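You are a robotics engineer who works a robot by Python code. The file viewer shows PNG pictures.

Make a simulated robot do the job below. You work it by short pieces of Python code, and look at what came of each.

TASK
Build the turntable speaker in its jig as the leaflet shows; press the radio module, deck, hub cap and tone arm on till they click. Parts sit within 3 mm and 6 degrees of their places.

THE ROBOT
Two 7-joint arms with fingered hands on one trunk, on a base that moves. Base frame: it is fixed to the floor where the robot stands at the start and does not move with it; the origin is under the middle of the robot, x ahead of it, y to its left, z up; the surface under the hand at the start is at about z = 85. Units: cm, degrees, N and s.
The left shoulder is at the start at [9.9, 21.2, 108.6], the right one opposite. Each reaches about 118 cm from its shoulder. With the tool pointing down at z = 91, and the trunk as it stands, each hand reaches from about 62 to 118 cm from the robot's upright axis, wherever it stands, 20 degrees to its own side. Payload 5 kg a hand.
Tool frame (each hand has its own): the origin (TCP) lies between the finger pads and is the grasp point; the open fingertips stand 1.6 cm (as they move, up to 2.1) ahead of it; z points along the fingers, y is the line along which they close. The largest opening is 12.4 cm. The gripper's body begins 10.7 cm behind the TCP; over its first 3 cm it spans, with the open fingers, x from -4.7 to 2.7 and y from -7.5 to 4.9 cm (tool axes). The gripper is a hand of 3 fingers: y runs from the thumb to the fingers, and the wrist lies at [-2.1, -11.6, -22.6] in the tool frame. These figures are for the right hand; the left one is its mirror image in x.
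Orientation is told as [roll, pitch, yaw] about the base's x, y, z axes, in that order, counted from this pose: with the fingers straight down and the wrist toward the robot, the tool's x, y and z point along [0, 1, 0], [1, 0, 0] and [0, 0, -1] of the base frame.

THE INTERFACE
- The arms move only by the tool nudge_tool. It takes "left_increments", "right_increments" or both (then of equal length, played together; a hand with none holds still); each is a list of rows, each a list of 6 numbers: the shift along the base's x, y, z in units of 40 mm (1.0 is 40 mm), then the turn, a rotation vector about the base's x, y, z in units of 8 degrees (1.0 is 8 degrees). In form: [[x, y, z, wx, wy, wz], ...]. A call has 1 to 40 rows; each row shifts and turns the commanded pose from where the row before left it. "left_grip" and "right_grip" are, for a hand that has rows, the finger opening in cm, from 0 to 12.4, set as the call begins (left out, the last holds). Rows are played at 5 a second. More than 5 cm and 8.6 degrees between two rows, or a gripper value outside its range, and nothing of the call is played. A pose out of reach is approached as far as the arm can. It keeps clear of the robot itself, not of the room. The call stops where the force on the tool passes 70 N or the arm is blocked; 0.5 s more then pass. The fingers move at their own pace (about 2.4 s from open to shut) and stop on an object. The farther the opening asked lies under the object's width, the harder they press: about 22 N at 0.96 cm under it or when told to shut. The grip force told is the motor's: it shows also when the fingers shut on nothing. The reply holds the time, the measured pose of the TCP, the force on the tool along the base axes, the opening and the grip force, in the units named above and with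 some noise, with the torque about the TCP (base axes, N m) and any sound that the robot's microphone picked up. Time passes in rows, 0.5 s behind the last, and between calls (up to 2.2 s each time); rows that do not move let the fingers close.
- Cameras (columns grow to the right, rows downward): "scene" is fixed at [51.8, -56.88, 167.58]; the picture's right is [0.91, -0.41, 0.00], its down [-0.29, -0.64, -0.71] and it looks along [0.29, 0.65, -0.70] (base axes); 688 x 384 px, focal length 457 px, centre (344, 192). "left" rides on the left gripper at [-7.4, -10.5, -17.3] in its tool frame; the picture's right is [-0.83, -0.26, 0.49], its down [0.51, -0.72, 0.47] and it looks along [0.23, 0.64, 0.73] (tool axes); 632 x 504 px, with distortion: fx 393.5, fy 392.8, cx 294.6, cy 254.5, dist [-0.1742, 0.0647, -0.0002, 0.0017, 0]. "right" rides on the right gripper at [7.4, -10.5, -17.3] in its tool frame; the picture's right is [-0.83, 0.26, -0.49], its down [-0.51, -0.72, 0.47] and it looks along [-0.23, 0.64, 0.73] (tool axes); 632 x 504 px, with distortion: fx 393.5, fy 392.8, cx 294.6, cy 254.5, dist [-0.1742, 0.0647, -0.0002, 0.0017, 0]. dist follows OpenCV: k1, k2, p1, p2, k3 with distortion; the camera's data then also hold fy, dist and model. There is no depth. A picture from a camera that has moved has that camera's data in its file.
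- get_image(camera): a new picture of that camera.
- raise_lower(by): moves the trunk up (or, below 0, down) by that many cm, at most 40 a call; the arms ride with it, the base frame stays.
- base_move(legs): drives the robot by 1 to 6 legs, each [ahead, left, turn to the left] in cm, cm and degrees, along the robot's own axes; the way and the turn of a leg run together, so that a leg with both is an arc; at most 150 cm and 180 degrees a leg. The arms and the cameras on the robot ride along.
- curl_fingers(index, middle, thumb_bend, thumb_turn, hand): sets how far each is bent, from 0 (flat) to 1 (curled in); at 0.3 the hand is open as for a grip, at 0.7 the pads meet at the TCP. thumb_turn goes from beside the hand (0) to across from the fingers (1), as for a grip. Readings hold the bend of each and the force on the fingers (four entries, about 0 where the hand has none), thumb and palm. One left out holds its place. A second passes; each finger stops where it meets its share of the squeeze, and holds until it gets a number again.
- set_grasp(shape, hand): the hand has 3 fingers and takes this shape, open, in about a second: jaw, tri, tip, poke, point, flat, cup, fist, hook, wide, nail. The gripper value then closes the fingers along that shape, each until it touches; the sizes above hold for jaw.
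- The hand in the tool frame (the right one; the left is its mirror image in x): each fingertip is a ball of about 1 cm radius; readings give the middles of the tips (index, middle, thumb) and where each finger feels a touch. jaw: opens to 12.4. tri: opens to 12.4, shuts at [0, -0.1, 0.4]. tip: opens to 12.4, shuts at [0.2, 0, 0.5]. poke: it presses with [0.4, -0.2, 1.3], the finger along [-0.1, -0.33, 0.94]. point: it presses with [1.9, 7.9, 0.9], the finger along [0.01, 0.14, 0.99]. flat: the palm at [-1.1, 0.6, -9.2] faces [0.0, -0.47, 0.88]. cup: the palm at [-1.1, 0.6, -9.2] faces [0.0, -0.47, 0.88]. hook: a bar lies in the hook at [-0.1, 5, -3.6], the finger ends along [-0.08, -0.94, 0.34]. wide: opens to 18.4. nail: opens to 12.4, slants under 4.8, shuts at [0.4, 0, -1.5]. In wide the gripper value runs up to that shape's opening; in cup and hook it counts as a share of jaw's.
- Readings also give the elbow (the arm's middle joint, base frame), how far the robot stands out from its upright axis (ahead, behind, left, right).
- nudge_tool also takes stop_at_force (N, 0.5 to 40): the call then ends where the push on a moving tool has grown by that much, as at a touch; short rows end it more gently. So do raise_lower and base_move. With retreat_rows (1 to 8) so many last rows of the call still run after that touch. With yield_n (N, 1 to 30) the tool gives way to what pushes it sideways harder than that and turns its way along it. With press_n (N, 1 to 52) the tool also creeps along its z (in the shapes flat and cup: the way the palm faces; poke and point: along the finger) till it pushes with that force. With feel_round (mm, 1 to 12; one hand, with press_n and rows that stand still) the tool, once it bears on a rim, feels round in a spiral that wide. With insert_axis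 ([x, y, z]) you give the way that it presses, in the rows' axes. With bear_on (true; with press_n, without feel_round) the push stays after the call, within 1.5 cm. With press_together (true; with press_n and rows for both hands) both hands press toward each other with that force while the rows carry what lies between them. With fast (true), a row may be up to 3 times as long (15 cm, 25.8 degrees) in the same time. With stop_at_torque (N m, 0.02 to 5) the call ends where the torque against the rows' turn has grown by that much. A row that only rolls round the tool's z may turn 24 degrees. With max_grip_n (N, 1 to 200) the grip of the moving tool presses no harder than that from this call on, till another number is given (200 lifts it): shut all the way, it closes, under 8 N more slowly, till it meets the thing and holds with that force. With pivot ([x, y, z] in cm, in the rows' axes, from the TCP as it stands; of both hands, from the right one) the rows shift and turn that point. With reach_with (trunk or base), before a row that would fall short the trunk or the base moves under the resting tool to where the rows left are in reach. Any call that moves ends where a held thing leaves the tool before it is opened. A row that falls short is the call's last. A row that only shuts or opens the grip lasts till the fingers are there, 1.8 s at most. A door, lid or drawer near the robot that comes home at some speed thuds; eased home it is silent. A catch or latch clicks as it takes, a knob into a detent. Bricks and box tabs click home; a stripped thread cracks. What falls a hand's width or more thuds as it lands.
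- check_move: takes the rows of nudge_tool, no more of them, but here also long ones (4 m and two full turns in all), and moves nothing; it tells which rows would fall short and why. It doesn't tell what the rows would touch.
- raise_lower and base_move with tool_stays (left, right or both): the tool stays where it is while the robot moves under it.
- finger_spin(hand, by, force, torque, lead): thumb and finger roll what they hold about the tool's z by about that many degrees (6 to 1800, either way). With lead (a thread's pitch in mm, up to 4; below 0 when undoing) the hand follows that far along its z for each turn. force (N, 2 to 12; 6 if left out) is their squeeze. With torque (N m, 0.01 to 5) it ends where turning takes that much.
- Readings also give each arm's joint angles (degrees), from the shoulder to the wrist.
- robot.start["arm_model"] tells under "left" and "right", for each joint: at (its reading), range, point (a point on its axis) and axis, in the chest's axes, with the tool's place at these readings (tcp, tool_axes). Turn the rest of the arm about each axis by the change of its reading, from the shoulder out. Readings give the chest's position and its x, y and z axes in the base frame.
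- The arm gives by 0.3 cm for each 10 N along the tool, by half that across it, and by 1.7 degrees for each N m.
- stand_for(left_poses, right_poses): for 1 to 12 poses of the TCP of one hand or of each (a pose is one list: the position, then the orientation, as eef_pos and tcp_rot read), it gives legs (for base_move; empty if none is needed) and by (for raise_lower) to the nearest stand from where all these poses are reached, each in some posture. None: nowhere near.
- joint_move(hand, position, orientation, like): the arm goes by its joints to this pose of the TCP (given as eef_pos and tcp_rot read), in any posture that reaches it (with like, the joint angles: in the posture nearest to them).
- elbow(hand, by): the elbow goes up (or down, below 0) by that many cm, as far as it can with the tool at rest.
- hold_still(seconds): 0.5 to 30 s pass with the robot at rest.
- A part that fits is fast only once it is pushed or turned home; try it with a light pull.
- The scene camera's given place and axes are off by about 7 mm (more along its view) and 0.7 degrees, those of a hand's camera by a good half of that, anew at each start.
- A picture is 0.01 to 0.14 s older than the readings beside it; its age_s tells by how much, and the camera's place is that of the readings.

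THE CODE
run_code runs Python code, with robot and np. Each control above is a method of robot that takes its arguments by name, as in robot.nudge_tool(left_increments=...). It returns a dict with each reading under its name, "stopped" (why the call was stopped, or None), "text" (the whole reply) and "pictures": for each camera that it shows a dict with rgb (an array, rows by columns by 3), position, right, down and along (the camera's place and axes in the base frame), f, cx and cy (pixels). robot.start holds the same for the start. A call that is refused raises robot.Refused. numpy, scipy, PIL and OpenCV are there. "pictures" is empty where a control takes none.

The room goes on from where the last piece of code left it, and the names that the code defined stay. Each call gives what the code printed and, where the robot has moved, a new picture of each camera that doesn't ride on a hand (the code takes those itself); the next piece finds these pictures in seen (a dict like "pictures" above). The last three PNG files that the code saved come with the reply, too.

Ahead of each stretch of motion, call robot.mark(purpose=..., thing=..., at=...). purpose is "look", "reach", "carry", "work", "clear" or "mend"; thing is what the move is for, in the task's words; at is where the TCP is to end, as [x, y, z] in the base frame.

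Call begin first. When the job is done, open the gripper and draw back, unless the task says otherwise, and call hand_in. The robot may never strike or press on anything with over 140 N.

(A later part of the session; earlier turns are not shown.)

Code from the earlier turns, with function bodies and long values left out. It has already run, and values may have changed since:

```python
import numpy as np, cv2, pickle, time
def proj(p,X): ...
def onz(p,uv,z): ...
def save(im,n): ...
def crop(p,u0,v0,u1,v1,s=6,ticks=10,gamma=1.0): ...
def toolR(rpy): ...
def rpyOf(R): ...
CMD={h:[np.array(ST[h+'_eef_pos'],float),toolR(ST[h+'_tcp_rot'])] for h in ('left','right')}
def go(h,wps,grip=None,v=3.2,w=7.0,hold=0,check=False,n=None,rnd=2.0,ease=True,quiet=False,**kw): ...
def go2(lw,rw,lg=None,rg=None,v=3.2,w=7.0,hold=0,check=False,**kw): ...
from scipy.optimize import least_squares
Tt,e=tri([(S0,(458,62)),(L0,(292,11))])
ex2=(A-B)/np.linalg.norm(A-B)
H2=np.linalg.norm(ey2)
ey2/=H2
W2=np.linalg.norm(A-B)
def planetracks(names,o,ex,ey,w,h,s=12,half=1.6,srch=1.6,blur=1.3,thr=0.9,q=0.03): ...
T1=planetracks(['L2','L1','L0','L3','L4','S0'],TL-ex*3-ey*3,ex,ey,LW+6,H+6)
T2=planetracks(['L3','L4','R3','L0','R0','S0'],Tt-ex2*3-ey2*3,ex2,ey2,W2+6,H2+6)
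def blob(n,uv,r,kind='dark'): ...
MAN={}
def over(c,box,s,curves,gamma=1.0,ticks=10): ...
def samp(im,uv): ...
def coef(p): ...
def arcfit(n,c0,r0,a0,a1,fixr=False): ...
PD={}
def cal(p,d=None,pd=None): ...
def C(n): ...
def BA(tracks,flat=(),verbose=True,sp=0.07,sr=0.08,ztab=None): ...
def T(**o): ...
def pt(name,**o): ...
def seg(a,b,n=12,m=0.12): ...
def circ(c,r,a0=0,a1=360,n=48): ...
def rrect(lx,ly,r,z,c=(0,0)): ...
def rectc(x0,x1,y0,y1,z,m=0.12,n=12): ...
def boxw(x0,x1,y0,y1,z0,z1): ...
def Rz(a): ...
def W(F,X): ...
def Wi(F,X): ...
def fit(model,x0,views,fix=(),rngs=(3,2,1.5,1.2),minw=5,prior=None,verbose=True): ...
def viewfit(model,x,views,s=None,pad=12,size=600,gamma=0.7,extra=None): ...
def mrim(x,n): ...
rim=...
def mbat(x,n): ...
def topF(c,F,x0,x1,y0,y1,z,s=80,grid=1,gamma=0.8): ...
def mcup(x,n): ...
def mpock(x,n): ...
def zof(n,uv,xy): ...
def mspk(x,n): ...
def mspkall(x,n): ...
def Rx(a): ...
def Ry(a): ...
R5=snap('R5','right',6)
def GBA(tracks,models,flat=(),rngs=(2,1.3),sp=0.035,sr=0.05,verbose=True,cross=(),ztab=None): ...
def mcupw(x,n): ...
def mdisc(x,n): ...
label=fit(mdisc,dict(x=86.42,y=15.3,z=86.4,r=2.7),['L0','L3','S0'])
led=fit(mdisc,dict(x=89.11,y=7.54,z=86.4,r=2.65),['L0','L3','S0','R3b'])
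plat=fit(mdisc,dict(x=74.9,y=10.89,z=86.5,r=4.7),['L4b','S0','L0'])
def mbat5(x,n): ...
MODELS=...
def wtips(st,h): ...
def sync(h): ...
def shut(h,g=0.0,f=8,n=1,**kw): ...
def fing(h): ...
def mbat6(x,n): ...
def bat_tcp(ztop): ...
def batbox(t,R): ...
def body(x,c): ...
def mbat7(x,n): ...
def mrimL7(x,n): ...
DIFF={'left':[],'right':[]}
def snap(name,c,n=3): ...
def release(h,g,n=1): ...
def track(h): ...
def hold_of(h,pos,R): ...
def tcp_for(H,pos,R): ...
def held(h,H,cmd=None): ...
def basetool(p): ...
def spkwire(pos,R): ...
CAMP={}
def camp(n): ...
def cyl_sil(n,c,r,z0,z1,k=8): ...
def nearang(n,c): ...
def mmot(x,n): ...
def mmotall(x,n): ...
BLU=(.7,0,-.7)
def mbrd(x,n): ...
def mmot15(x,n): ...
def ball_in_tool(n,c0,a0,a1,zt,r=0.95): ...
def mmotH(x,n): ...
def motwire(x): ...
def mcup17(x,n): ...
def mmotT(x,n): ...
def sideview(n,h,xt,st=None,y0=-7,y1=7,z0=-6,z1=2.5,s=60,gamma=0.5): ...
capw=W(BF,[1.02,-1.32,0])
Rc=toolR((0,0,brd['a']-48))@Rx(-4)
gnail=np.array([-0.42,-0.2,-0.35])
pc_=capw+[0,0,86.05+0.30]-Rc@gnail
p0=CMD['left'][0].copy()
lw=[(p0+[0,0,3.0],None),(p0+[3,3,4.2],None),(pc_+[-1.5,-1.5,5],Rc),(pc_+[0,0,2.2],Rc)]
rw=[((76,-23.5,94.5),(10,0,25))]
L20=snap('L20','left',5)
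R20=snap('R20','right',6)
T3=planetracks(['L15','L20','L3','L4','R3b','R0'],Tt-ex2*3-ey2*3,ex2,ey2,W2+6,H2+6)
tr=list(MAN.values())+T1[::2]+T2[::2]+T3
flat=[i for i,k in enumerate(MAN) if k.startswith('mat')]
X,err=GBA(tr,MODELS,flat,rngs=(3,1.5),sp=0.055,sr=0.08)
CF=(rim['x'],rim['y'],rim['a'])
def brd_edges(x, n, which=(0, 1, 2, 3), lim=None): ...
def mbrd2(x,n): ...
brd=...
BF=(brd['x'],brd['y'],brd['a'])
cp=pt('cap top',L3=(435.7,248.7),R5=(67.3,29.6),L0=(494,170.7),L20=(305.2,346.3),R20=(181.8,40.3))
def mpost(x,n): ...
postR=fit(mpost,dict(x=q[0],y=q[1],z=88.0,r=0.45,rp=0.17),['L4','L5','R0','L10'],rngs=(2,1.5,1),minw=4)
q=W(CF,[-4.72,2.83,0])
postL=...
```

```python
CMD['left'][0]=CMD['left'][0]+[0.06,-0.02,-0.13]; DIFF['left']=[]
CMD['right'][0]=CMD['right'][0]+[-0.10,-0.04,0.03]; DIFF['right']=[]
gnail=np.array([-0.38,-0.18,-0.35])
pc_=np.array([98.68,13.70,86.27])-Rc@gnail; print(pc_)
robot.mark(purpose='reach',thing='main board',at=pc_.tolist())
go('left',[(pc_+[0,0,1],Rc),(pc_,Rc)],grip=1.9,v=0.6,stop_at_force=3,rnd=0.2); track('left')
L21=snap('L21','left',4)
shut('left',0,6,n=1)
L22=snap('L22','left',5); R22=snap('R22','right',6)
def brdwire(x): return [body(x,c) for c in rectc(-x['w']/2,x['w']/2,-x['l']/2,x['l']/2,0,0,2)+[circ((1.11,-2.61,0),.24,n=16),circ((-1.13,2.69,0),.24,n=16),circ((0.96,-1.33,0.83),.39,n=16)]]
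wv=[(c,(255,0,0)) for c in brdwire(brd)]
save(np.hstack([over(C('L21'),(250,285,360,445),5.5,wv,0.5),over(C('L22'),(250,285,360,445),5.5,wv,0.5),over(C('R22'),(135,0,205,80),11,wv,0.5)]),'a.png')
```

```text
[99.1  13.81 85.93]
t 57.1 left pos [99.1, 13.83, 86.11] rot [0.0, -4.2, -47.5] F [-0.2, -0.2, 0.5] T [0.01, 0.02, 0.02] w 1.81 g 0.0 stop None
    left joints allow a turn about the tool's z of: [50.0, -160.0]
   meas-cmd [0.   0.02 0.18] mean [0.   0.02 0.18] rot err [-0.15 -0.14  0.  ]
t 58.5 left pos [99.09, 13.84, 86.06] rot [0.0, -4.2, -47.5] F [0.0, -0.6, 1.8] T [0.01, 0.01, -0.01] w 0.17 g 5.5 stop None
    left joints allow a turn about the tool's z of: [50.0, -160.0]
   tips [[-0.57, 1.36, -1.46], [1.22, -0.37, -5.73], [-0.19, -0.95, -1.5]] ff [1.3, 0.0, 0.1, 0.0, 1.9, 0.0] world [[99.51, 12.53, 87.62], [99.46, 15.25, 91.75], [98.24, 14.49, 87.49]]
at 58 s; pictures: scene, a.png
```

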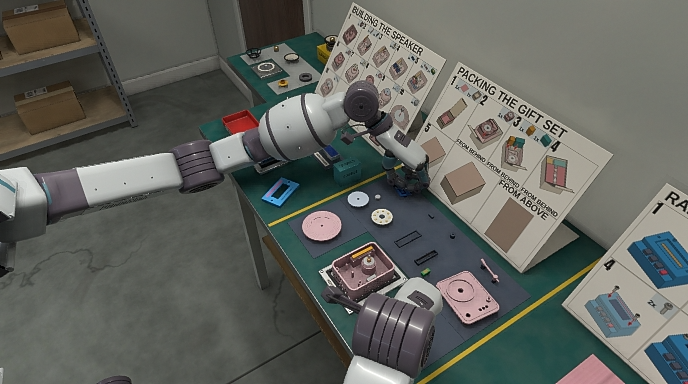

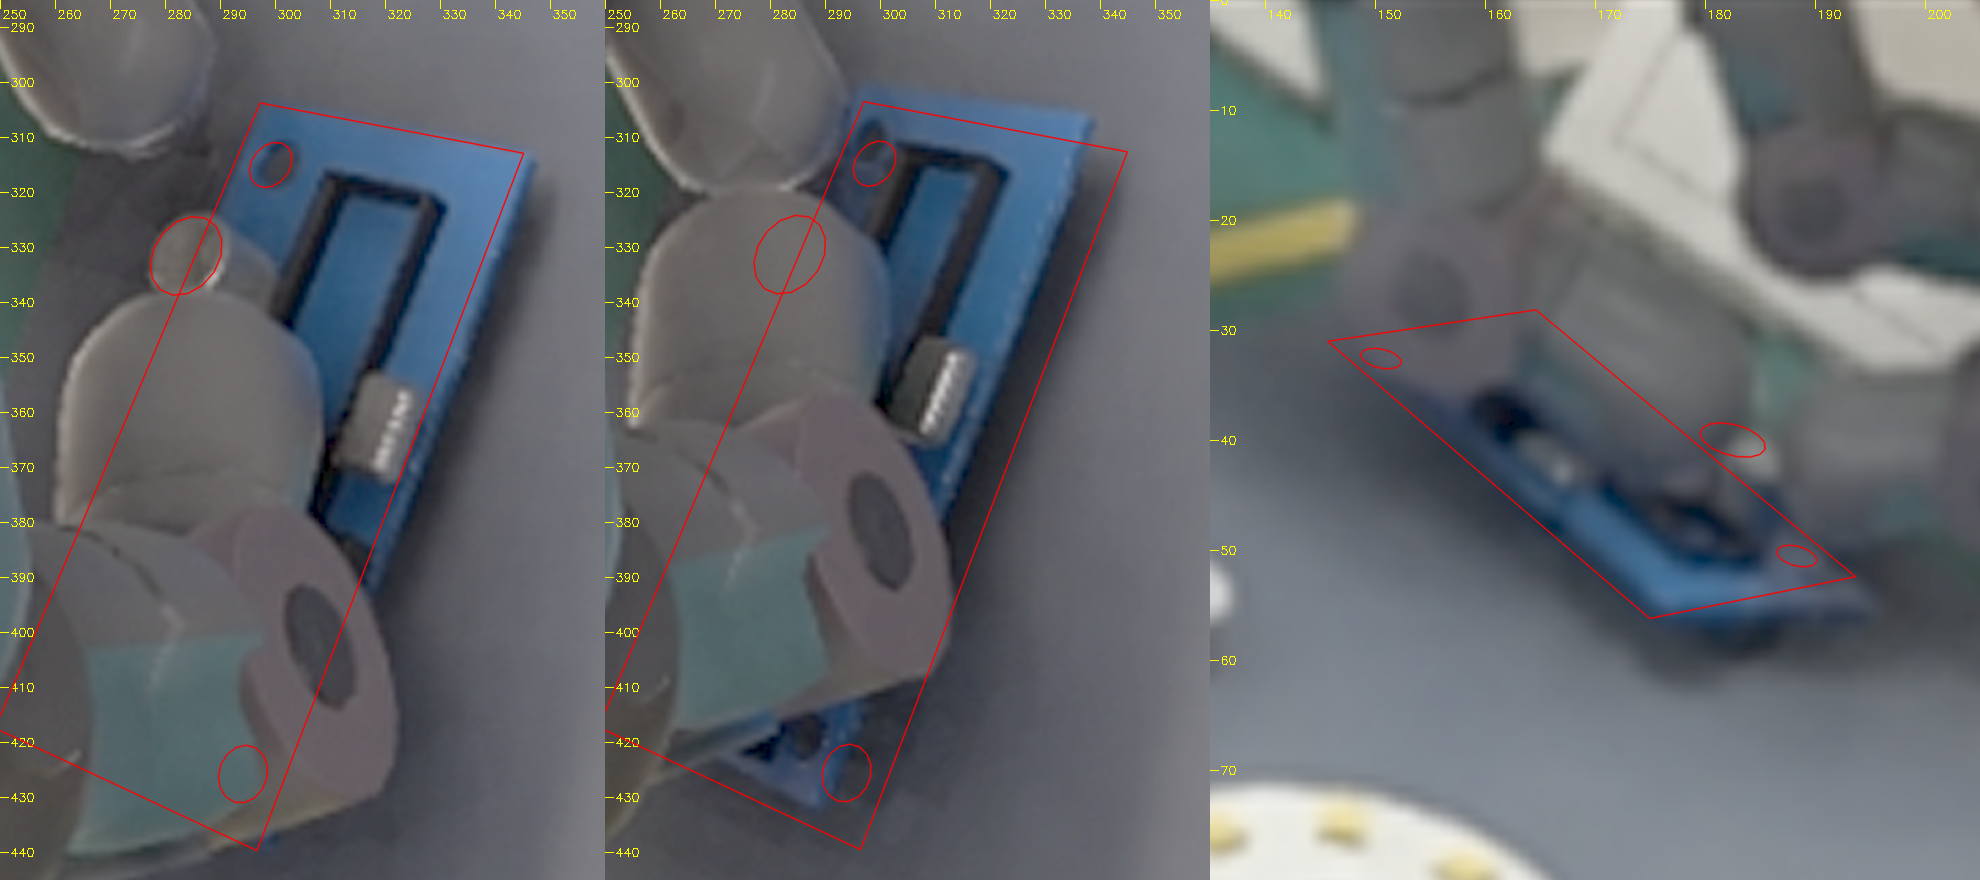

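```python
def brd_edges(x,n,which=(0,1,2,3),lim=None):
    cam=camp(n); w,l=x['w']/2,x['l']/2; o=[]
    P_=[(w,-l),(w,l),(-w,l),(-w,-l)]; N_=[(1,0),(0,1),(-1,0),(0,-1)]
    for i in which:
        a,b=np.array(P_[i]),np.array(P_[(i+1)%4]); 
        mid=body(x,[*(a+b)/2,0]); nw=body(x,[*N_[i],0])-body(x,[0,0,0])
        z=-x['th'] if (cam-mid)@nw>0 else 0
        L_=(lim or {}).get(i,[(0.04,0.96)])
        if isinstance(L_,tuple): L_=[L_]
        for t0,t1 in L_: o.append((body(x,seg((*(a+(b-a)*t0),z),(*(a+(b-a)*t1),z),max(4,int(18*(t1-t0))),0)),BLU))
    return o
def ptsfit(obs,x0,fix=()):
    keys=[k for k in ('x','y','z','a','rx','ry') if k not in fix]; cs={n:C(n) for n,_,_ in obs}
    def res(v):
        y=dict(x0); y.update(zip(keys,v)); return np.concatenate([proj(cs[n],body(y,P_))-uv for n,P_,uv in obs])
    r=least_squares(res,[x0.get(k,0) for k in keys]); y=dict(x0); y.update(zip(keys,r.x)); print({k:round(float(y.get(k,0)),2) for k in ('x','y','z','a','rx','ry')},r.fun.round(1)); return y
w_,l_=1.533,3.21
b22=ptsfit([('L22',(-w_,-l_,0),(337.5,306)),('L22',(w_,-l_,0),(297,300.5)),('L22',(-w_,l_,0),(288.5,431)),('L22',(-1.13,2.69,0),(286,418.5)),('L22',(1.11,-2.61,0),(299,311)),('R22',(-w_,-l_,0),(176.5,53.5)),('R22',(w_,-l_,0),(195.5,55.5))],brd)
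wv=[(c,(255,0,0)) for c in brdwire(b22)]
save(np.hstack([over(C('L22'),(250,285,360,445),5.5,wv,0.5),over(C('R22'),(135,0,215,80),11,wv,0.5)]),'a.png')
print('cap top',body(b22,[0.96,-1.33,0.83]))
save(np.hstack([crop(R20,140,20,205,75,12,10,0.4),crop(R5,15,5,90,60,12,10,0.4)]),'b.png')
```

```text
{'x': 98.06, 'y': 14.83, 'z': 85.95, 'a': -1.26, 'rx': -2.16, 'ry': 11.51} [ 0.2 -0.1  0.8 -0.1 -0.7  0.8  0.6 -0.2 -0.4  0.1  1.4  0.3  0.4 -0.7]
cap top [99.14 13.5  86.62]
at 58 s; pictures: a.png, b.png
```

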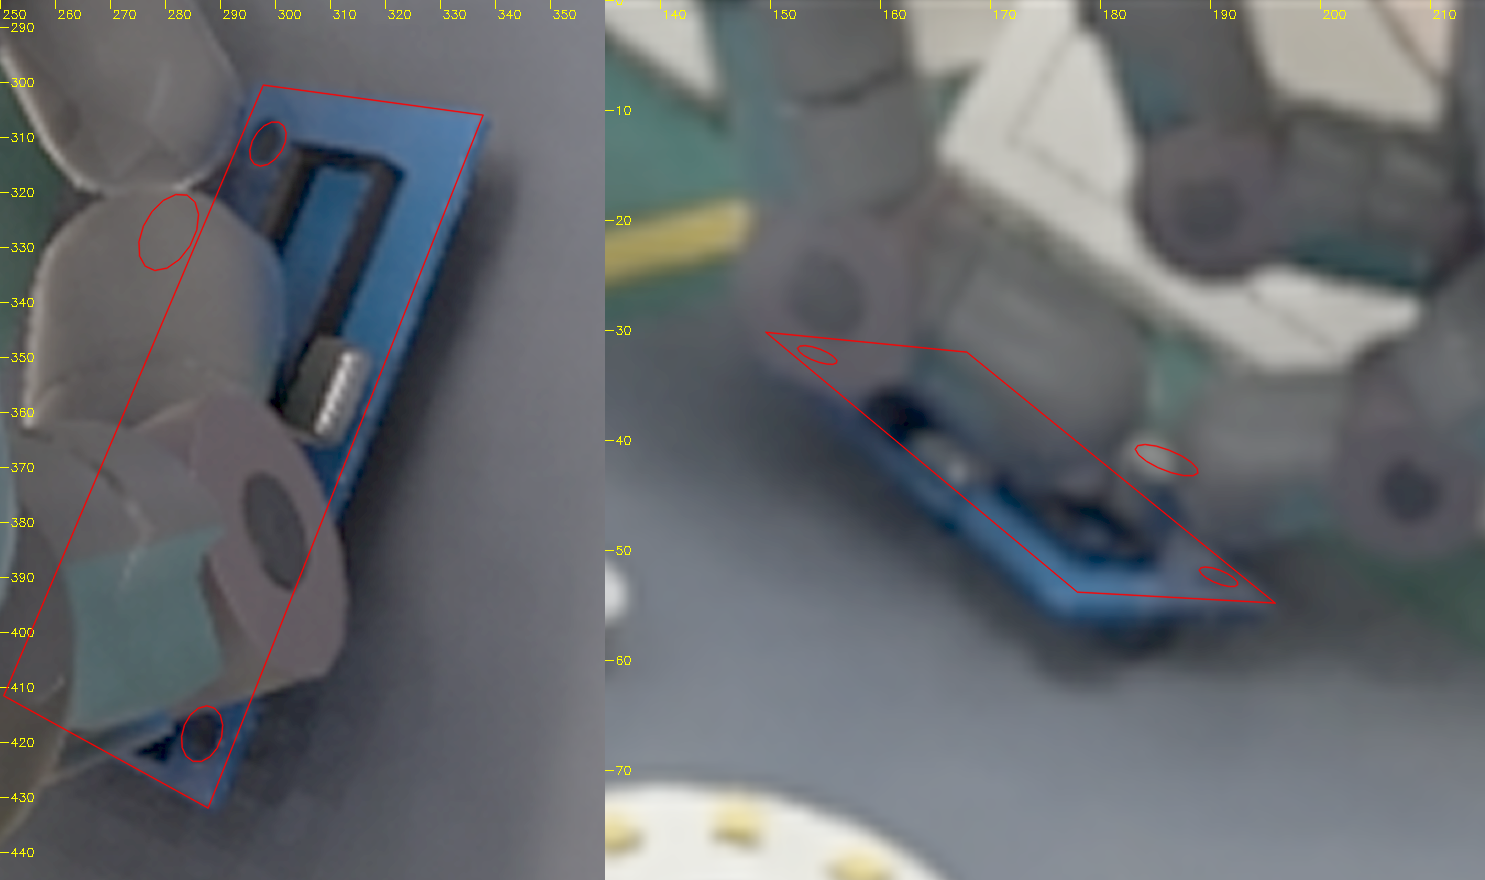

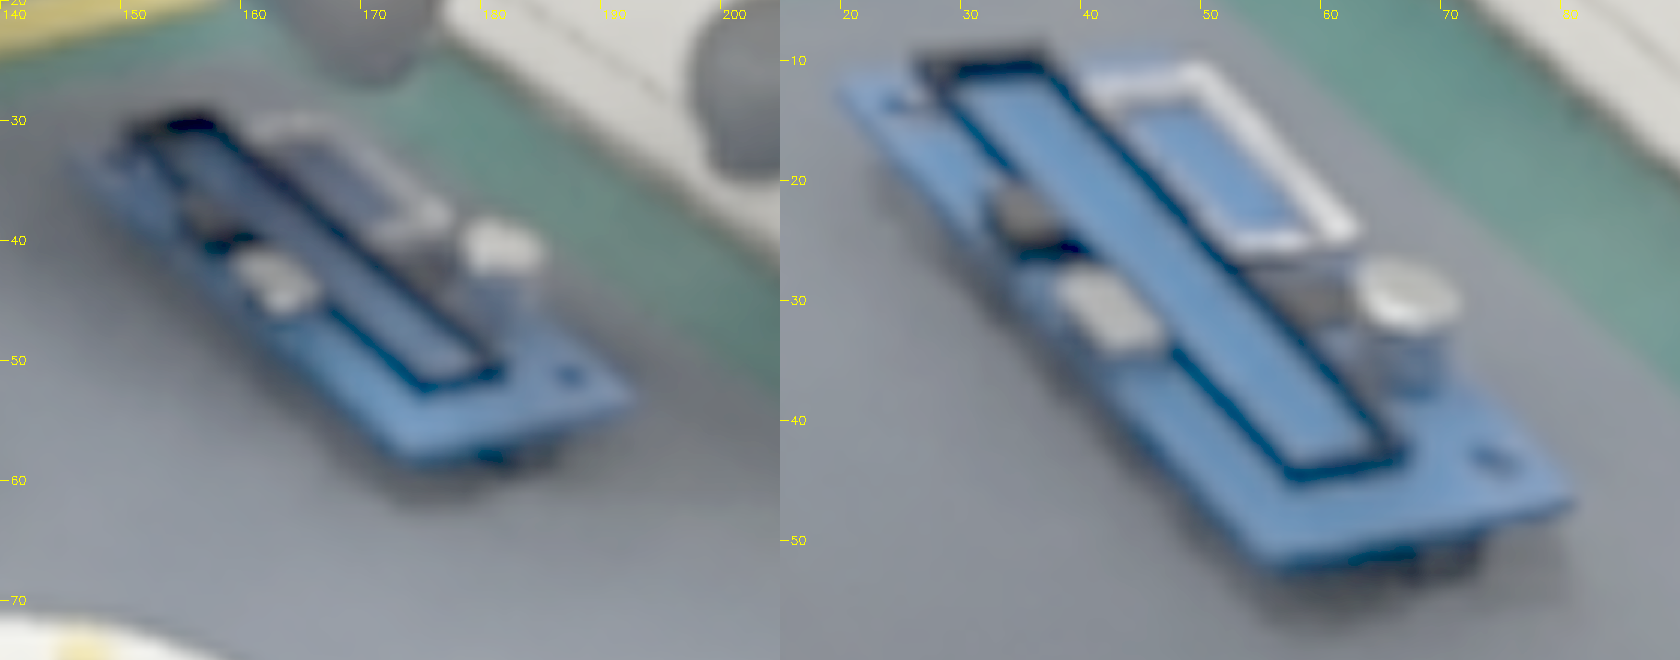

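```python
def enh(im,lo=2,hi=70):
    a,b=np.percentile(im,lo),np.percentile(im,hi); return np.clip((im.astype(float)-a)/(b-a)*255,0,255).astype(np.uint8)
ims=[]
for n in ('R5','R15','R20','R22'):
    ims.append(enh(topF(C(n),BF,-3,3,-4.5,0,85.15,100,0.5,1.0)))
save(np.hstack(ims),'a.png')
ims=[]
for n in ('S0','S4','R3b','R0'):
    ims.append(enh(topF(C(n),BF,-3,3,-4.5,0,85.15,100,0.5,1.0)))
save(np.hstack(ims),'b.png')
```

```text
at 58 s; pictures: a.png, b.png
```

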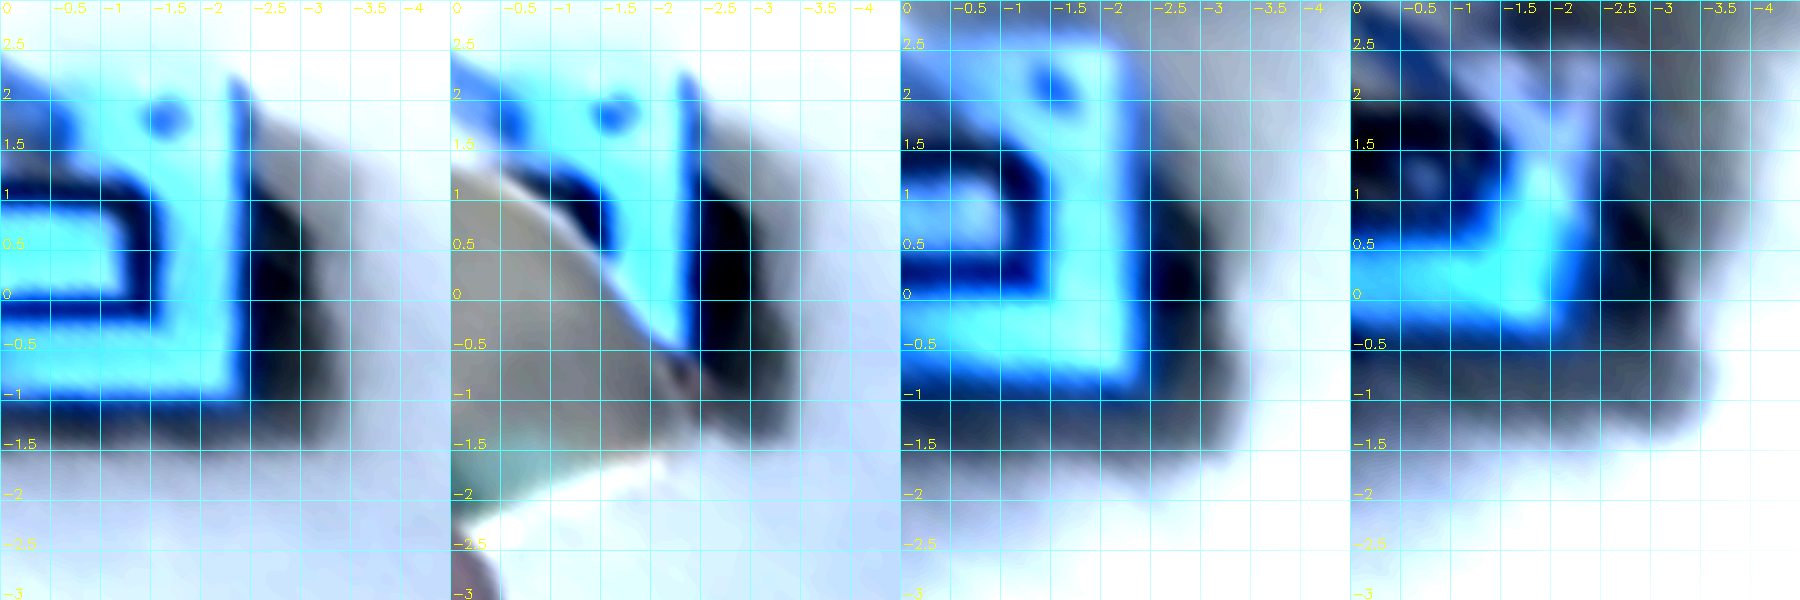

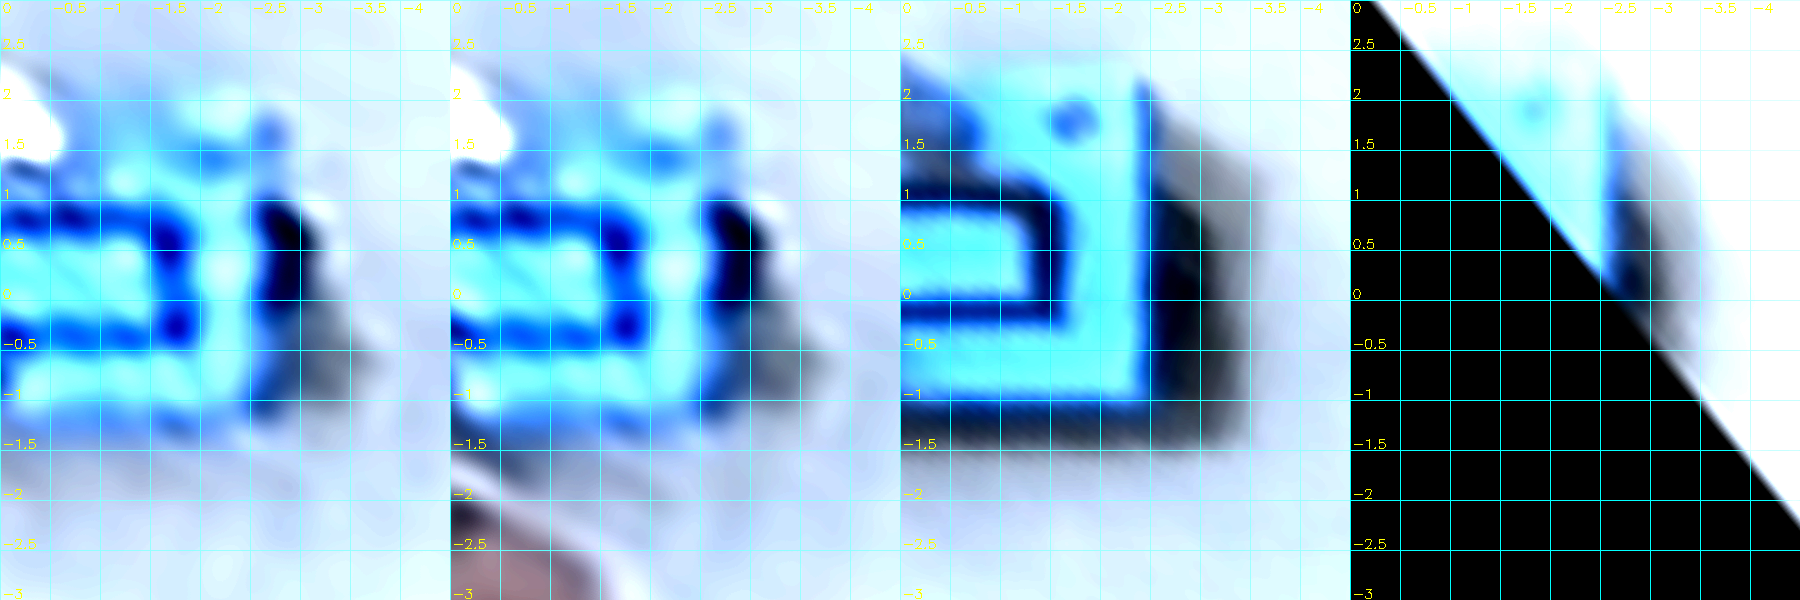

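```python
CMD['left'][0]=CMD['left'][0]+[0,0.02,0.11]; DIFF['left']=[]
p0=CMD['left'][0].copy()
robot.mark(purpose='mend',thing='main board',at=(p0+[-0.4,0.15,0.1]).tolist())
go('left',[(p0+[-0.4,0.15,0.1],None)],v=0.15,ease=False); fing('left')
release('left',2.0)
L23=snap('L23','left',5); R23=snap('R23','right',6)
wv=[(c,(255,0,0)) for c in brdwire(brd)]
save(np.hstack([over(C('L23'),(250,285,360,445),5.5,wv,0.5),over(C('R23'),(135,0,215,80),11,wv,0.5)]),'a.png')
```

```text
t 59.5 left pos [98.76, 13.75, 86.02] rot [0.0, -4.2, -47.5] F [-0.2, 0.3, 0.4] T [-0.02, -0.01, 0.01] w 0.23 g 3.4 stop None
    left joints allow a turn about the tool's z of: [50.0, -120.0]
   tips [[-0.61, 1.22, -1.39], [1.33, -0.43, -6.51], [-0.29, -1.11, -1.67]] ff [2.0, 0.1, 0.1, 0.1, 1.8, 0.1] world [[99.06, 12.52, 87.5], [99.13, 15.32, 92.48], [97.72, 14.46, 87.6]]
t 61.0 left pos [98.76, 13.77, 86.03] rot [0.0, -4.2, -47.5] F [1.2, 0.0, 0.1] T [0.0, -0.03, 0.02] w 1.94 g 0.1 stop None
    left joints allow a turn about the tool's z of: [50.0, -120.0]
at 61 s; pictures: scene, a.png
```

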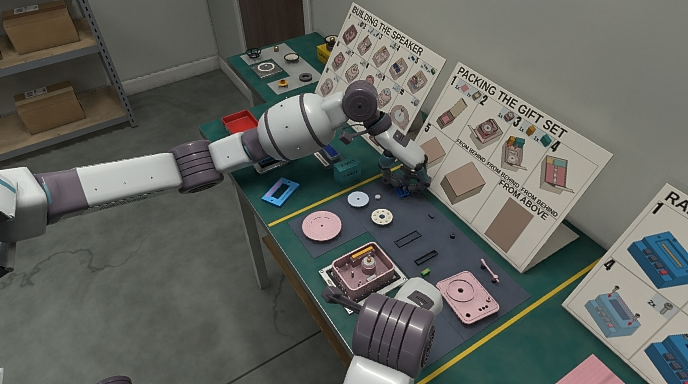

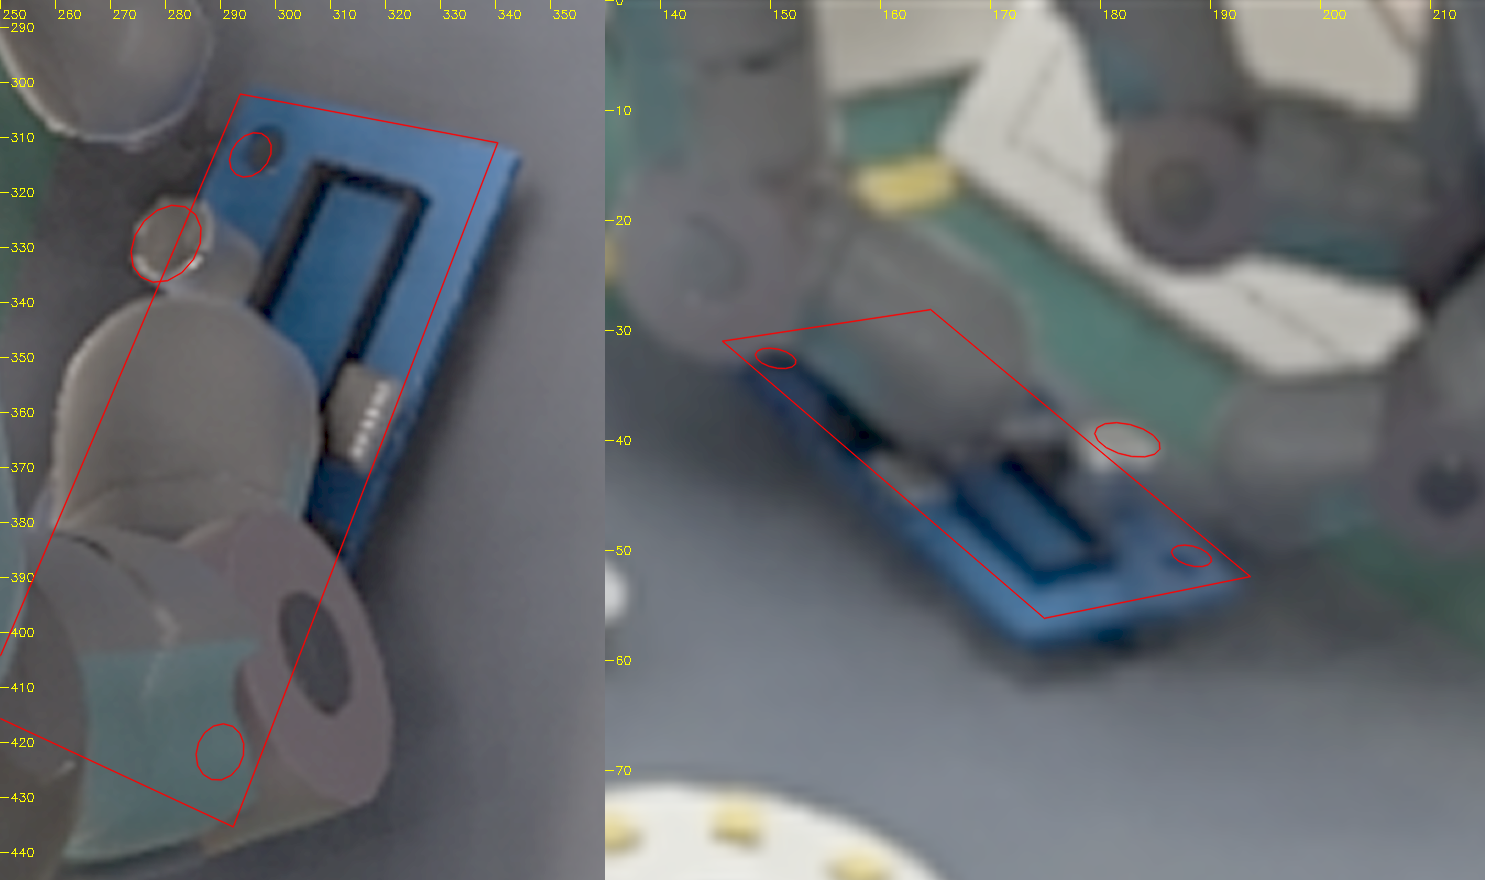

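```python
def mbrdL(x,n):
    if n=='L23': o=brd_edges(x,n,(2,3,0),{0:(0.03,0.17),2:(0.5,0.97)}); o.append((body(x,circ((1.079,-2.62,-0.04),0.21,n=20)),(-.7,0,.7)))
    else: o=brd_edges(x,n,(2,3),{2:(0.3,0.97)})
    return o
FIXB=('w','l','th','hx','hy','gx','gy','hr')
b23=fit(mbrdL,dict(brd,x=brd['x']-0.1,y=brd['y']-0.1),['L23','R23'],fix=FIXB+('z',),rngs=(3,2,1.3))
cap23=body(b23,[0.96,-1.33,0]); print(cap23, onz(C('L23'),(281,327.7),86.83), C('L23')['tool'][0]-CMD['left'][0])
Rc=toolR((0,0,b23['a']-90))@Rx(-6); gnail=np.array([-0.38,0.0,-1.0])
pc_=np.r_[cap23[:2],86.85]-Rc@gnail; print(pc_)
p0=CMD['left'][0].copy()
go('left',[(p0+[0,0,0.8],None),(pc_+[0,0,1.1],Rc)],check=True)
robot.mark(purpose='mend',thing='main board',at=pc_.tolist())
go('left',[(p0+[0,0,0.9],None),(pc_+[0,0,1.1],Rc)],v=0.6,w=6,hold=3,rnd=0.2); track('left'); fing('left')
L24=snap('L24','left',5); R24=snap('R24','right',6)
wv=[(c,(255,0,0)) for c in brdwire(b23)]
save(np.hstack([over(C('L24'),(250,275,390,445),5.5,wv,0.5),over(C('R24'),(135,0,220,85),11,wv,0.5)]),'a.png')
```

```text
{'x': 97.693, 'y': 15.007, 'a': -1.749, 'z': 86.002, 'w': 3.067, 'l': 6.423, 'th': 0.16, 'hx': 1.079, 'hy': -2.62, 'gx': -1.128, 'gy': 2.685, 'hr': 0.21} med 0.2 66
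[98.61 13.65 86.  ] [98.66 13.63 86.83] [ 0.04 -0.07 -0.04]
[98.99 13.53 85.86]
every row is in reach
left fingertips at the last pose, as now bent (base frame): [[98.4, 11.6, 88.4], [100.3, 14.5, 92.4], [98.8, 15.8, 88.3]]
t 63.9 left pos [98.98, 13.56, 86.76] rot [0.1, -6.1, -91.9] F [1.0, -0.5, 0.1] T [-0.03, 0.03, 0.0] w 1.95 g 0.1 stop None
    left joints allow a turn about the tool's z of: [0.0, -190.0]
   meas-cmd [-0.01  0.03 -0.2 ] mean [-0.01  0.03 -0.2 ] rot err [-0.1  -0.1  -0.14]
   tips [[-0.44, 2.19, -1.38], [1.34, -0.35, -5.67], [-0.31, -2.13, -1.64]] ff [0.0, 0.0, 0.0, 0.0, 0.0, 0.1] world [[98.47, 11.54, 88.36], [100.34, 14.47, 92.36], [98.74, 15.86, 88.16]]
at 64 s; pictures: scene, a.png
```

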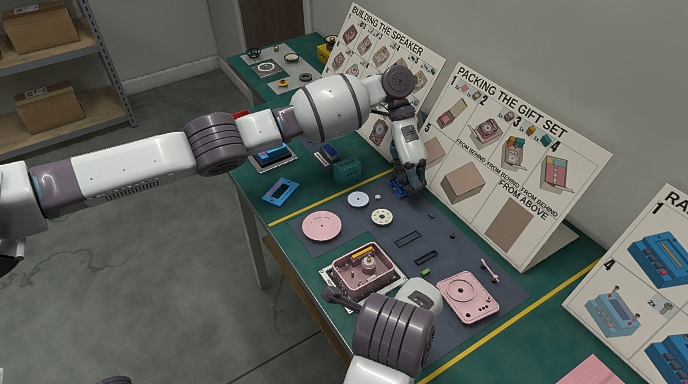

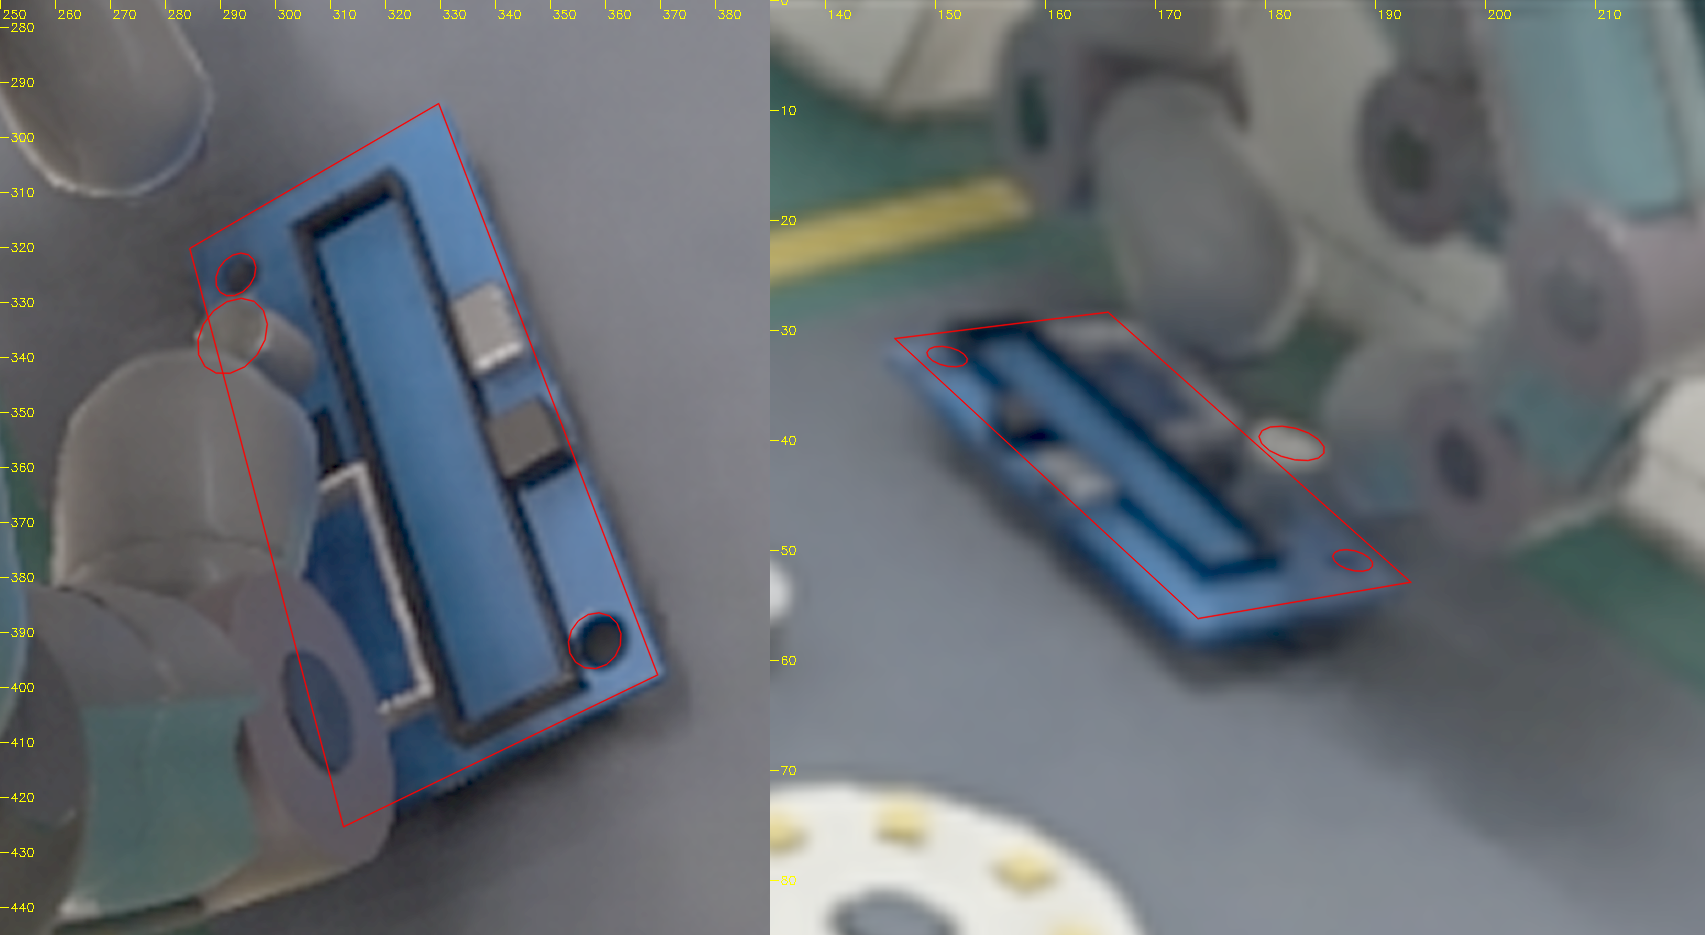

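```python
def mbrdH(x,n):
    if n[0]=='L':
        o=brd_edges(x,n,(1,2,3),{1:(0.3,0.97),3:(0.03,0.75)})
        o.append((body(x,circ((-1.128,2.685,-0.04),0.21,n=20)),(-.7,0,.7)))
        if n in HOLE2: o.append((body(x,circ((1.079,-2.62,-0.04),0.21,n=20)),(-.7,0,.7)))
    else: o=brd_edges(x,n,(2,3),{2:(0.05,0.97),3:(0.03,0.6)})
    return o
HOLE2={'L24'}
b24=fit(mbrdH,b23,['L24'],fix=FIXB,rngs=(3,2,1.3)); b24=fit(mbrdH,b23,['L24'],fix=FIXB+('z',),rngs=(3,2,1.3))
print(C('L24')['tool'][0]-CMD['left'][0],onz(C('L24'),(292,336),86.83),body(b24,[0.96,-1.33,0]))
CMD['left'][0]=CMD['left'][0]+[0,0,-0.08]; DIFF['left']=[]
pc_=np.r_[body(b24,[0.96,-1.33,0])[:2],86.86]-Rc@gnail; print(pc_)
robot.mark(purpose='reach',thing='main board',at=pc_.tolist())
go('left',[(pc_,Rc)],grip=1.3,v=0.25,stop_at_force=2.5); track('left'); fing('left')
L25=snap('L25','left',4)
shut('left',0,7,n=1)
L26=snap('L26','left',5); R26=snap('R26','right',6)
wv=[(c,(255,0,0)) for c in brdwire(b24)]
save(np.hstack([over(C('L25'),(250,275,380,435),5,wv,0.5),over(C('L26'),(250,275,380,435),5,wv,0.5),over(C('R26'),(140,0,210,80),10,wv,0.5)]),'a.png')
```

```text
{'x': 97.696, 'y': 14.959, 'a': -1.526, 'z': 85.911, 'w': 3.067, 'l': 6.423, 'th': 0.16, 'hx': 1.079, 'hy': -2.62, 'gx': -1.128, 'gy': 2.685, 'hr': 0.21} med 0.12 76
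{'x': 97.665, 'y': 15.032, 'a': -1.432, 'z': 86.002, 'w': 3.067, 'l': 6.423, 'th': 0.16, 'hx': 1.079, 'hy': -2.62, 'gx': -1.128, 'gy': 2.685, 'hr': 0.21} med 0.15 73
[ 0.01  0.01 -0.08] [98.62 13.64 86.83] [98.59 13.68 86.  ]
[98.97 13.56 85.87]
t 66.2 left pos [99.03, 13.66, 85.83] rot [0.1, -6.1, -91.9] F [0.6, 0.7, 1.7] T [0.05, 0.01, 0.0] w 1.27 g 0.0 stop None
    left joints allow a turn about the tool's z of: [0.0, -200.0]
   meas-cmd [ 0.06  0.1  -0.04] mean [ 0.06  0.1  -0.04] rot err [-0.1  -0.1  -0.14]
   tips [[-0.53, 1.72, -1.35], [1.34, -0.35, -5.67], [-0.31, -1.78, -1.59]] ff [0.0, 0.0, 0.0, 0.1, 1.7, 0.0] world [[98.45, 12.11, 87.35], [100.39, 14.57, 91.43], [98.78, 15.61, 87.22]]
t 67.2 left pos [98.93, 13.45, 85.8] rot [0.1, -6.1, -91.9] F [0.7, -0.6, 1.9] T [-0.02, 0.0, -0.01] w 0.31 g 5.1 stop None
    left joints allow a turn about the tool's z of: [0.0, -200.0]
   tips [[-0.63, 1.02, -1.5], [1.4, -0.48, -5.75], [-0.34, -1.21, -1.63]] ff [2.4, 0.0, 0.0, 0.0, 2.3, 0.0] world [[98.27, 12.62, 87.4], [100.36, 14.49, 91.47], [98.63, 14.84, 87.29]]
at 67 s; pictures: scene, a.png
```

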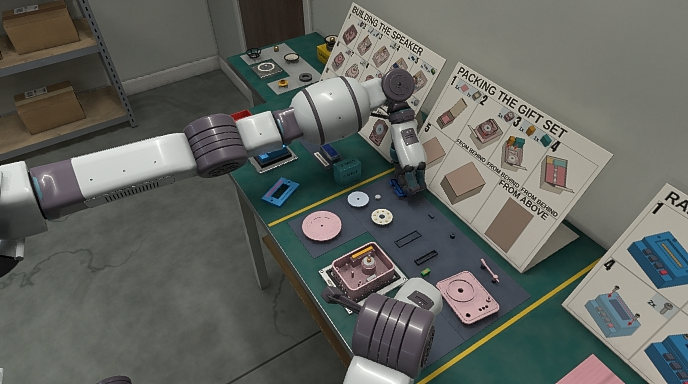

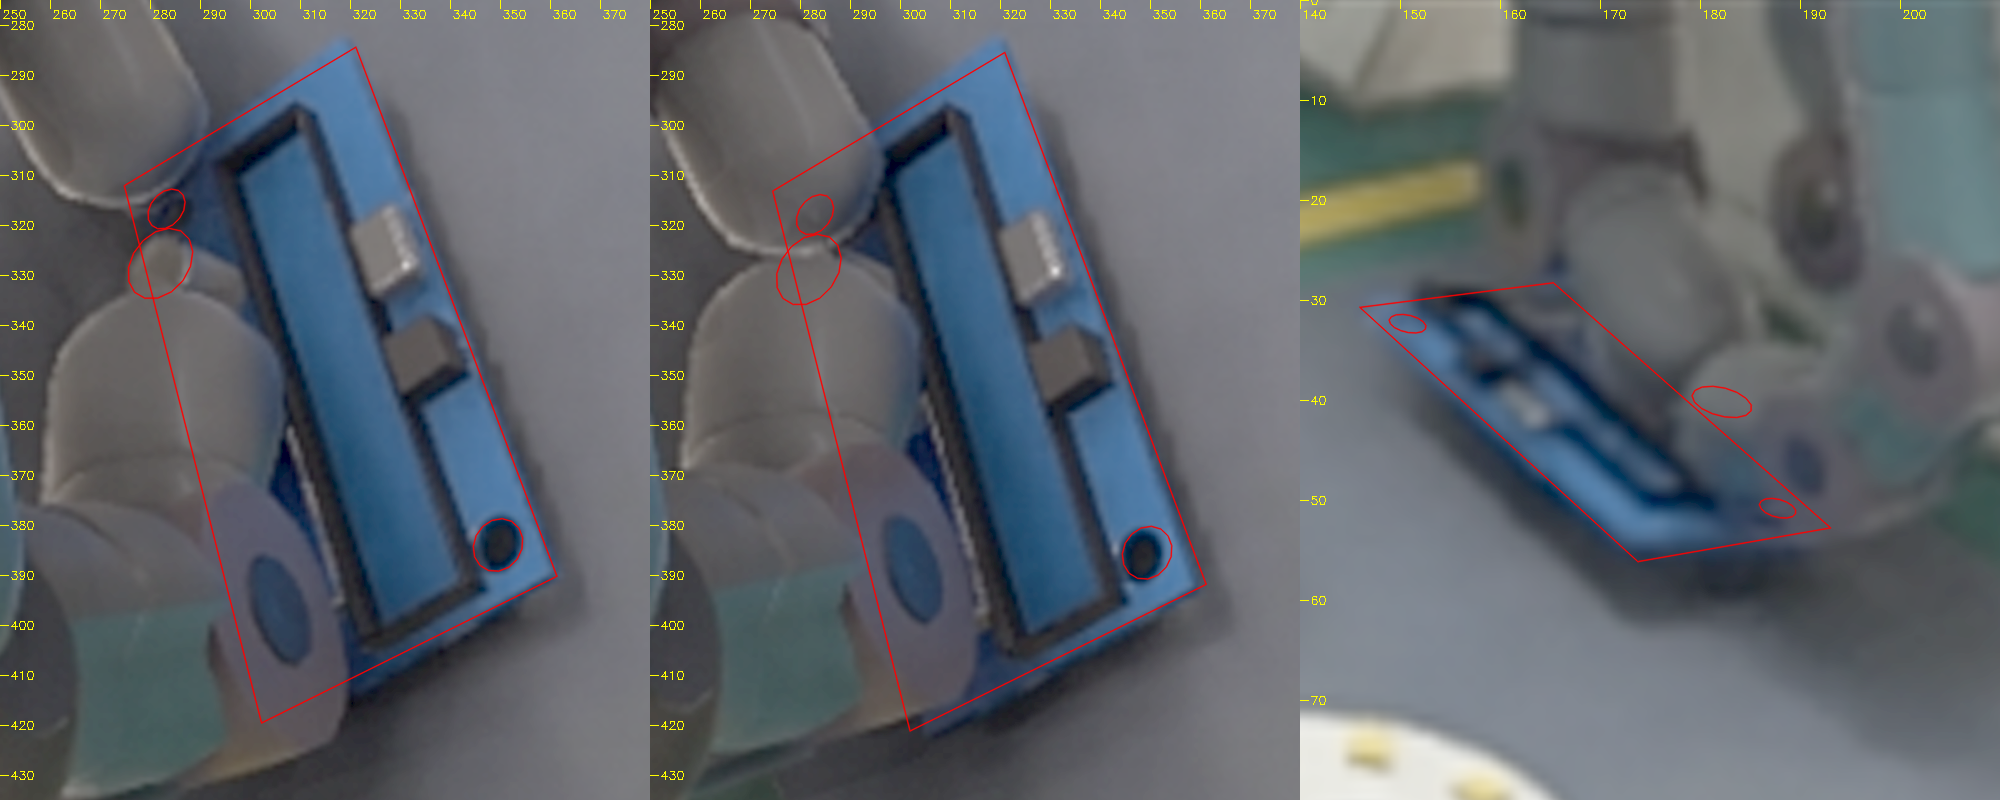

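```python
b26=fit(mbrdH,dict(b24,rx=0,ry=9,z=86.05,x=97.8),['L26','R26'],fix=FIXB,rngs=(4,3,2,1.3),prior=dict(rx=10,ry=10))
print('cap top',body(b26,[0.96,-1.33,0.83]))
p0=CMD['left'][0].copy()
robot.mark(purpose='carry',thing='main board',at=(p0+[0,0,0.9]).tolist())
go('left',[(p0+[0,0,0.9],None)],v=0.3,hold=2); track('left'); fing('left')
L27=snap('L27','left',5); R27=snap('R27','right',6)
b27=fit(mbrdH,dict(b26,z=b26['z']+0.9),['L27','R27'],fix=FIXB,rngs=(4,3,2,1.3),prior=dict(rx=10,ry=10))
save(viewfit(mbrdH,b26,['L26','R26'],size=700),'a.png'); save(viewfit(mbrdH,b27,['L27','R27'],size=700),'b.png')
```

```text
{'x': 97.661, 'y': 15.019, 'a': -2.609, 'z': 85.98, 'w': 3.067, 'l': 6.423, 'th': 0.16, 'hx': 1.079, 'hy': -2.62, 'gx': -1.128, 'gy': 2.685, 'hr': 0.21, 'rx': -2.2, 'ry': 8.086} med 0.17 78
cap top [98.67 13.67 86.72]
t 68.9 left pos [98.93, 13.47, 86.57] rot [0.1, -6.1, -91.9] F [-1.1, -0.4, 0.6] T [0.01, -0.01, 0.01] w 0.06 g 2.8 stop None
    left joints allow a turn about the tool's z of: [0.0, -200.0]
   meas-cmd [-0.04 -0.09 -0.2 ] mean [ 0.01  0.   -0.12] rot err [-0.1  -0.1  -0.14]
   tips [[-0.55, 0.88, -1.39], [1.21, -0.38, -6.56], [-0.34, -1.24, -1.61]] ff [2.6, 0.0, 0.0, 0.0, 2.6, 0.0] world [[98.35, 12.76, 88.04], [100.16, 14.5, 93.05], [98.63, 14.88, 88.04]]
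{'x': 97.665, 'y': 14.94, 'a': -3.507, 'z': 86.499, 'w': 3.067, 'l': 6.423, 'th': 0.16, 'hx': 1.079, 'hy': -2.62, 'gx': -1.128, 'gy': 2.685, 'hr': 0.21, 'rx': -4.045, 'ry': 8.859} med 0.19 82
at 69 s; pictures: scene, a.png, b.png
```

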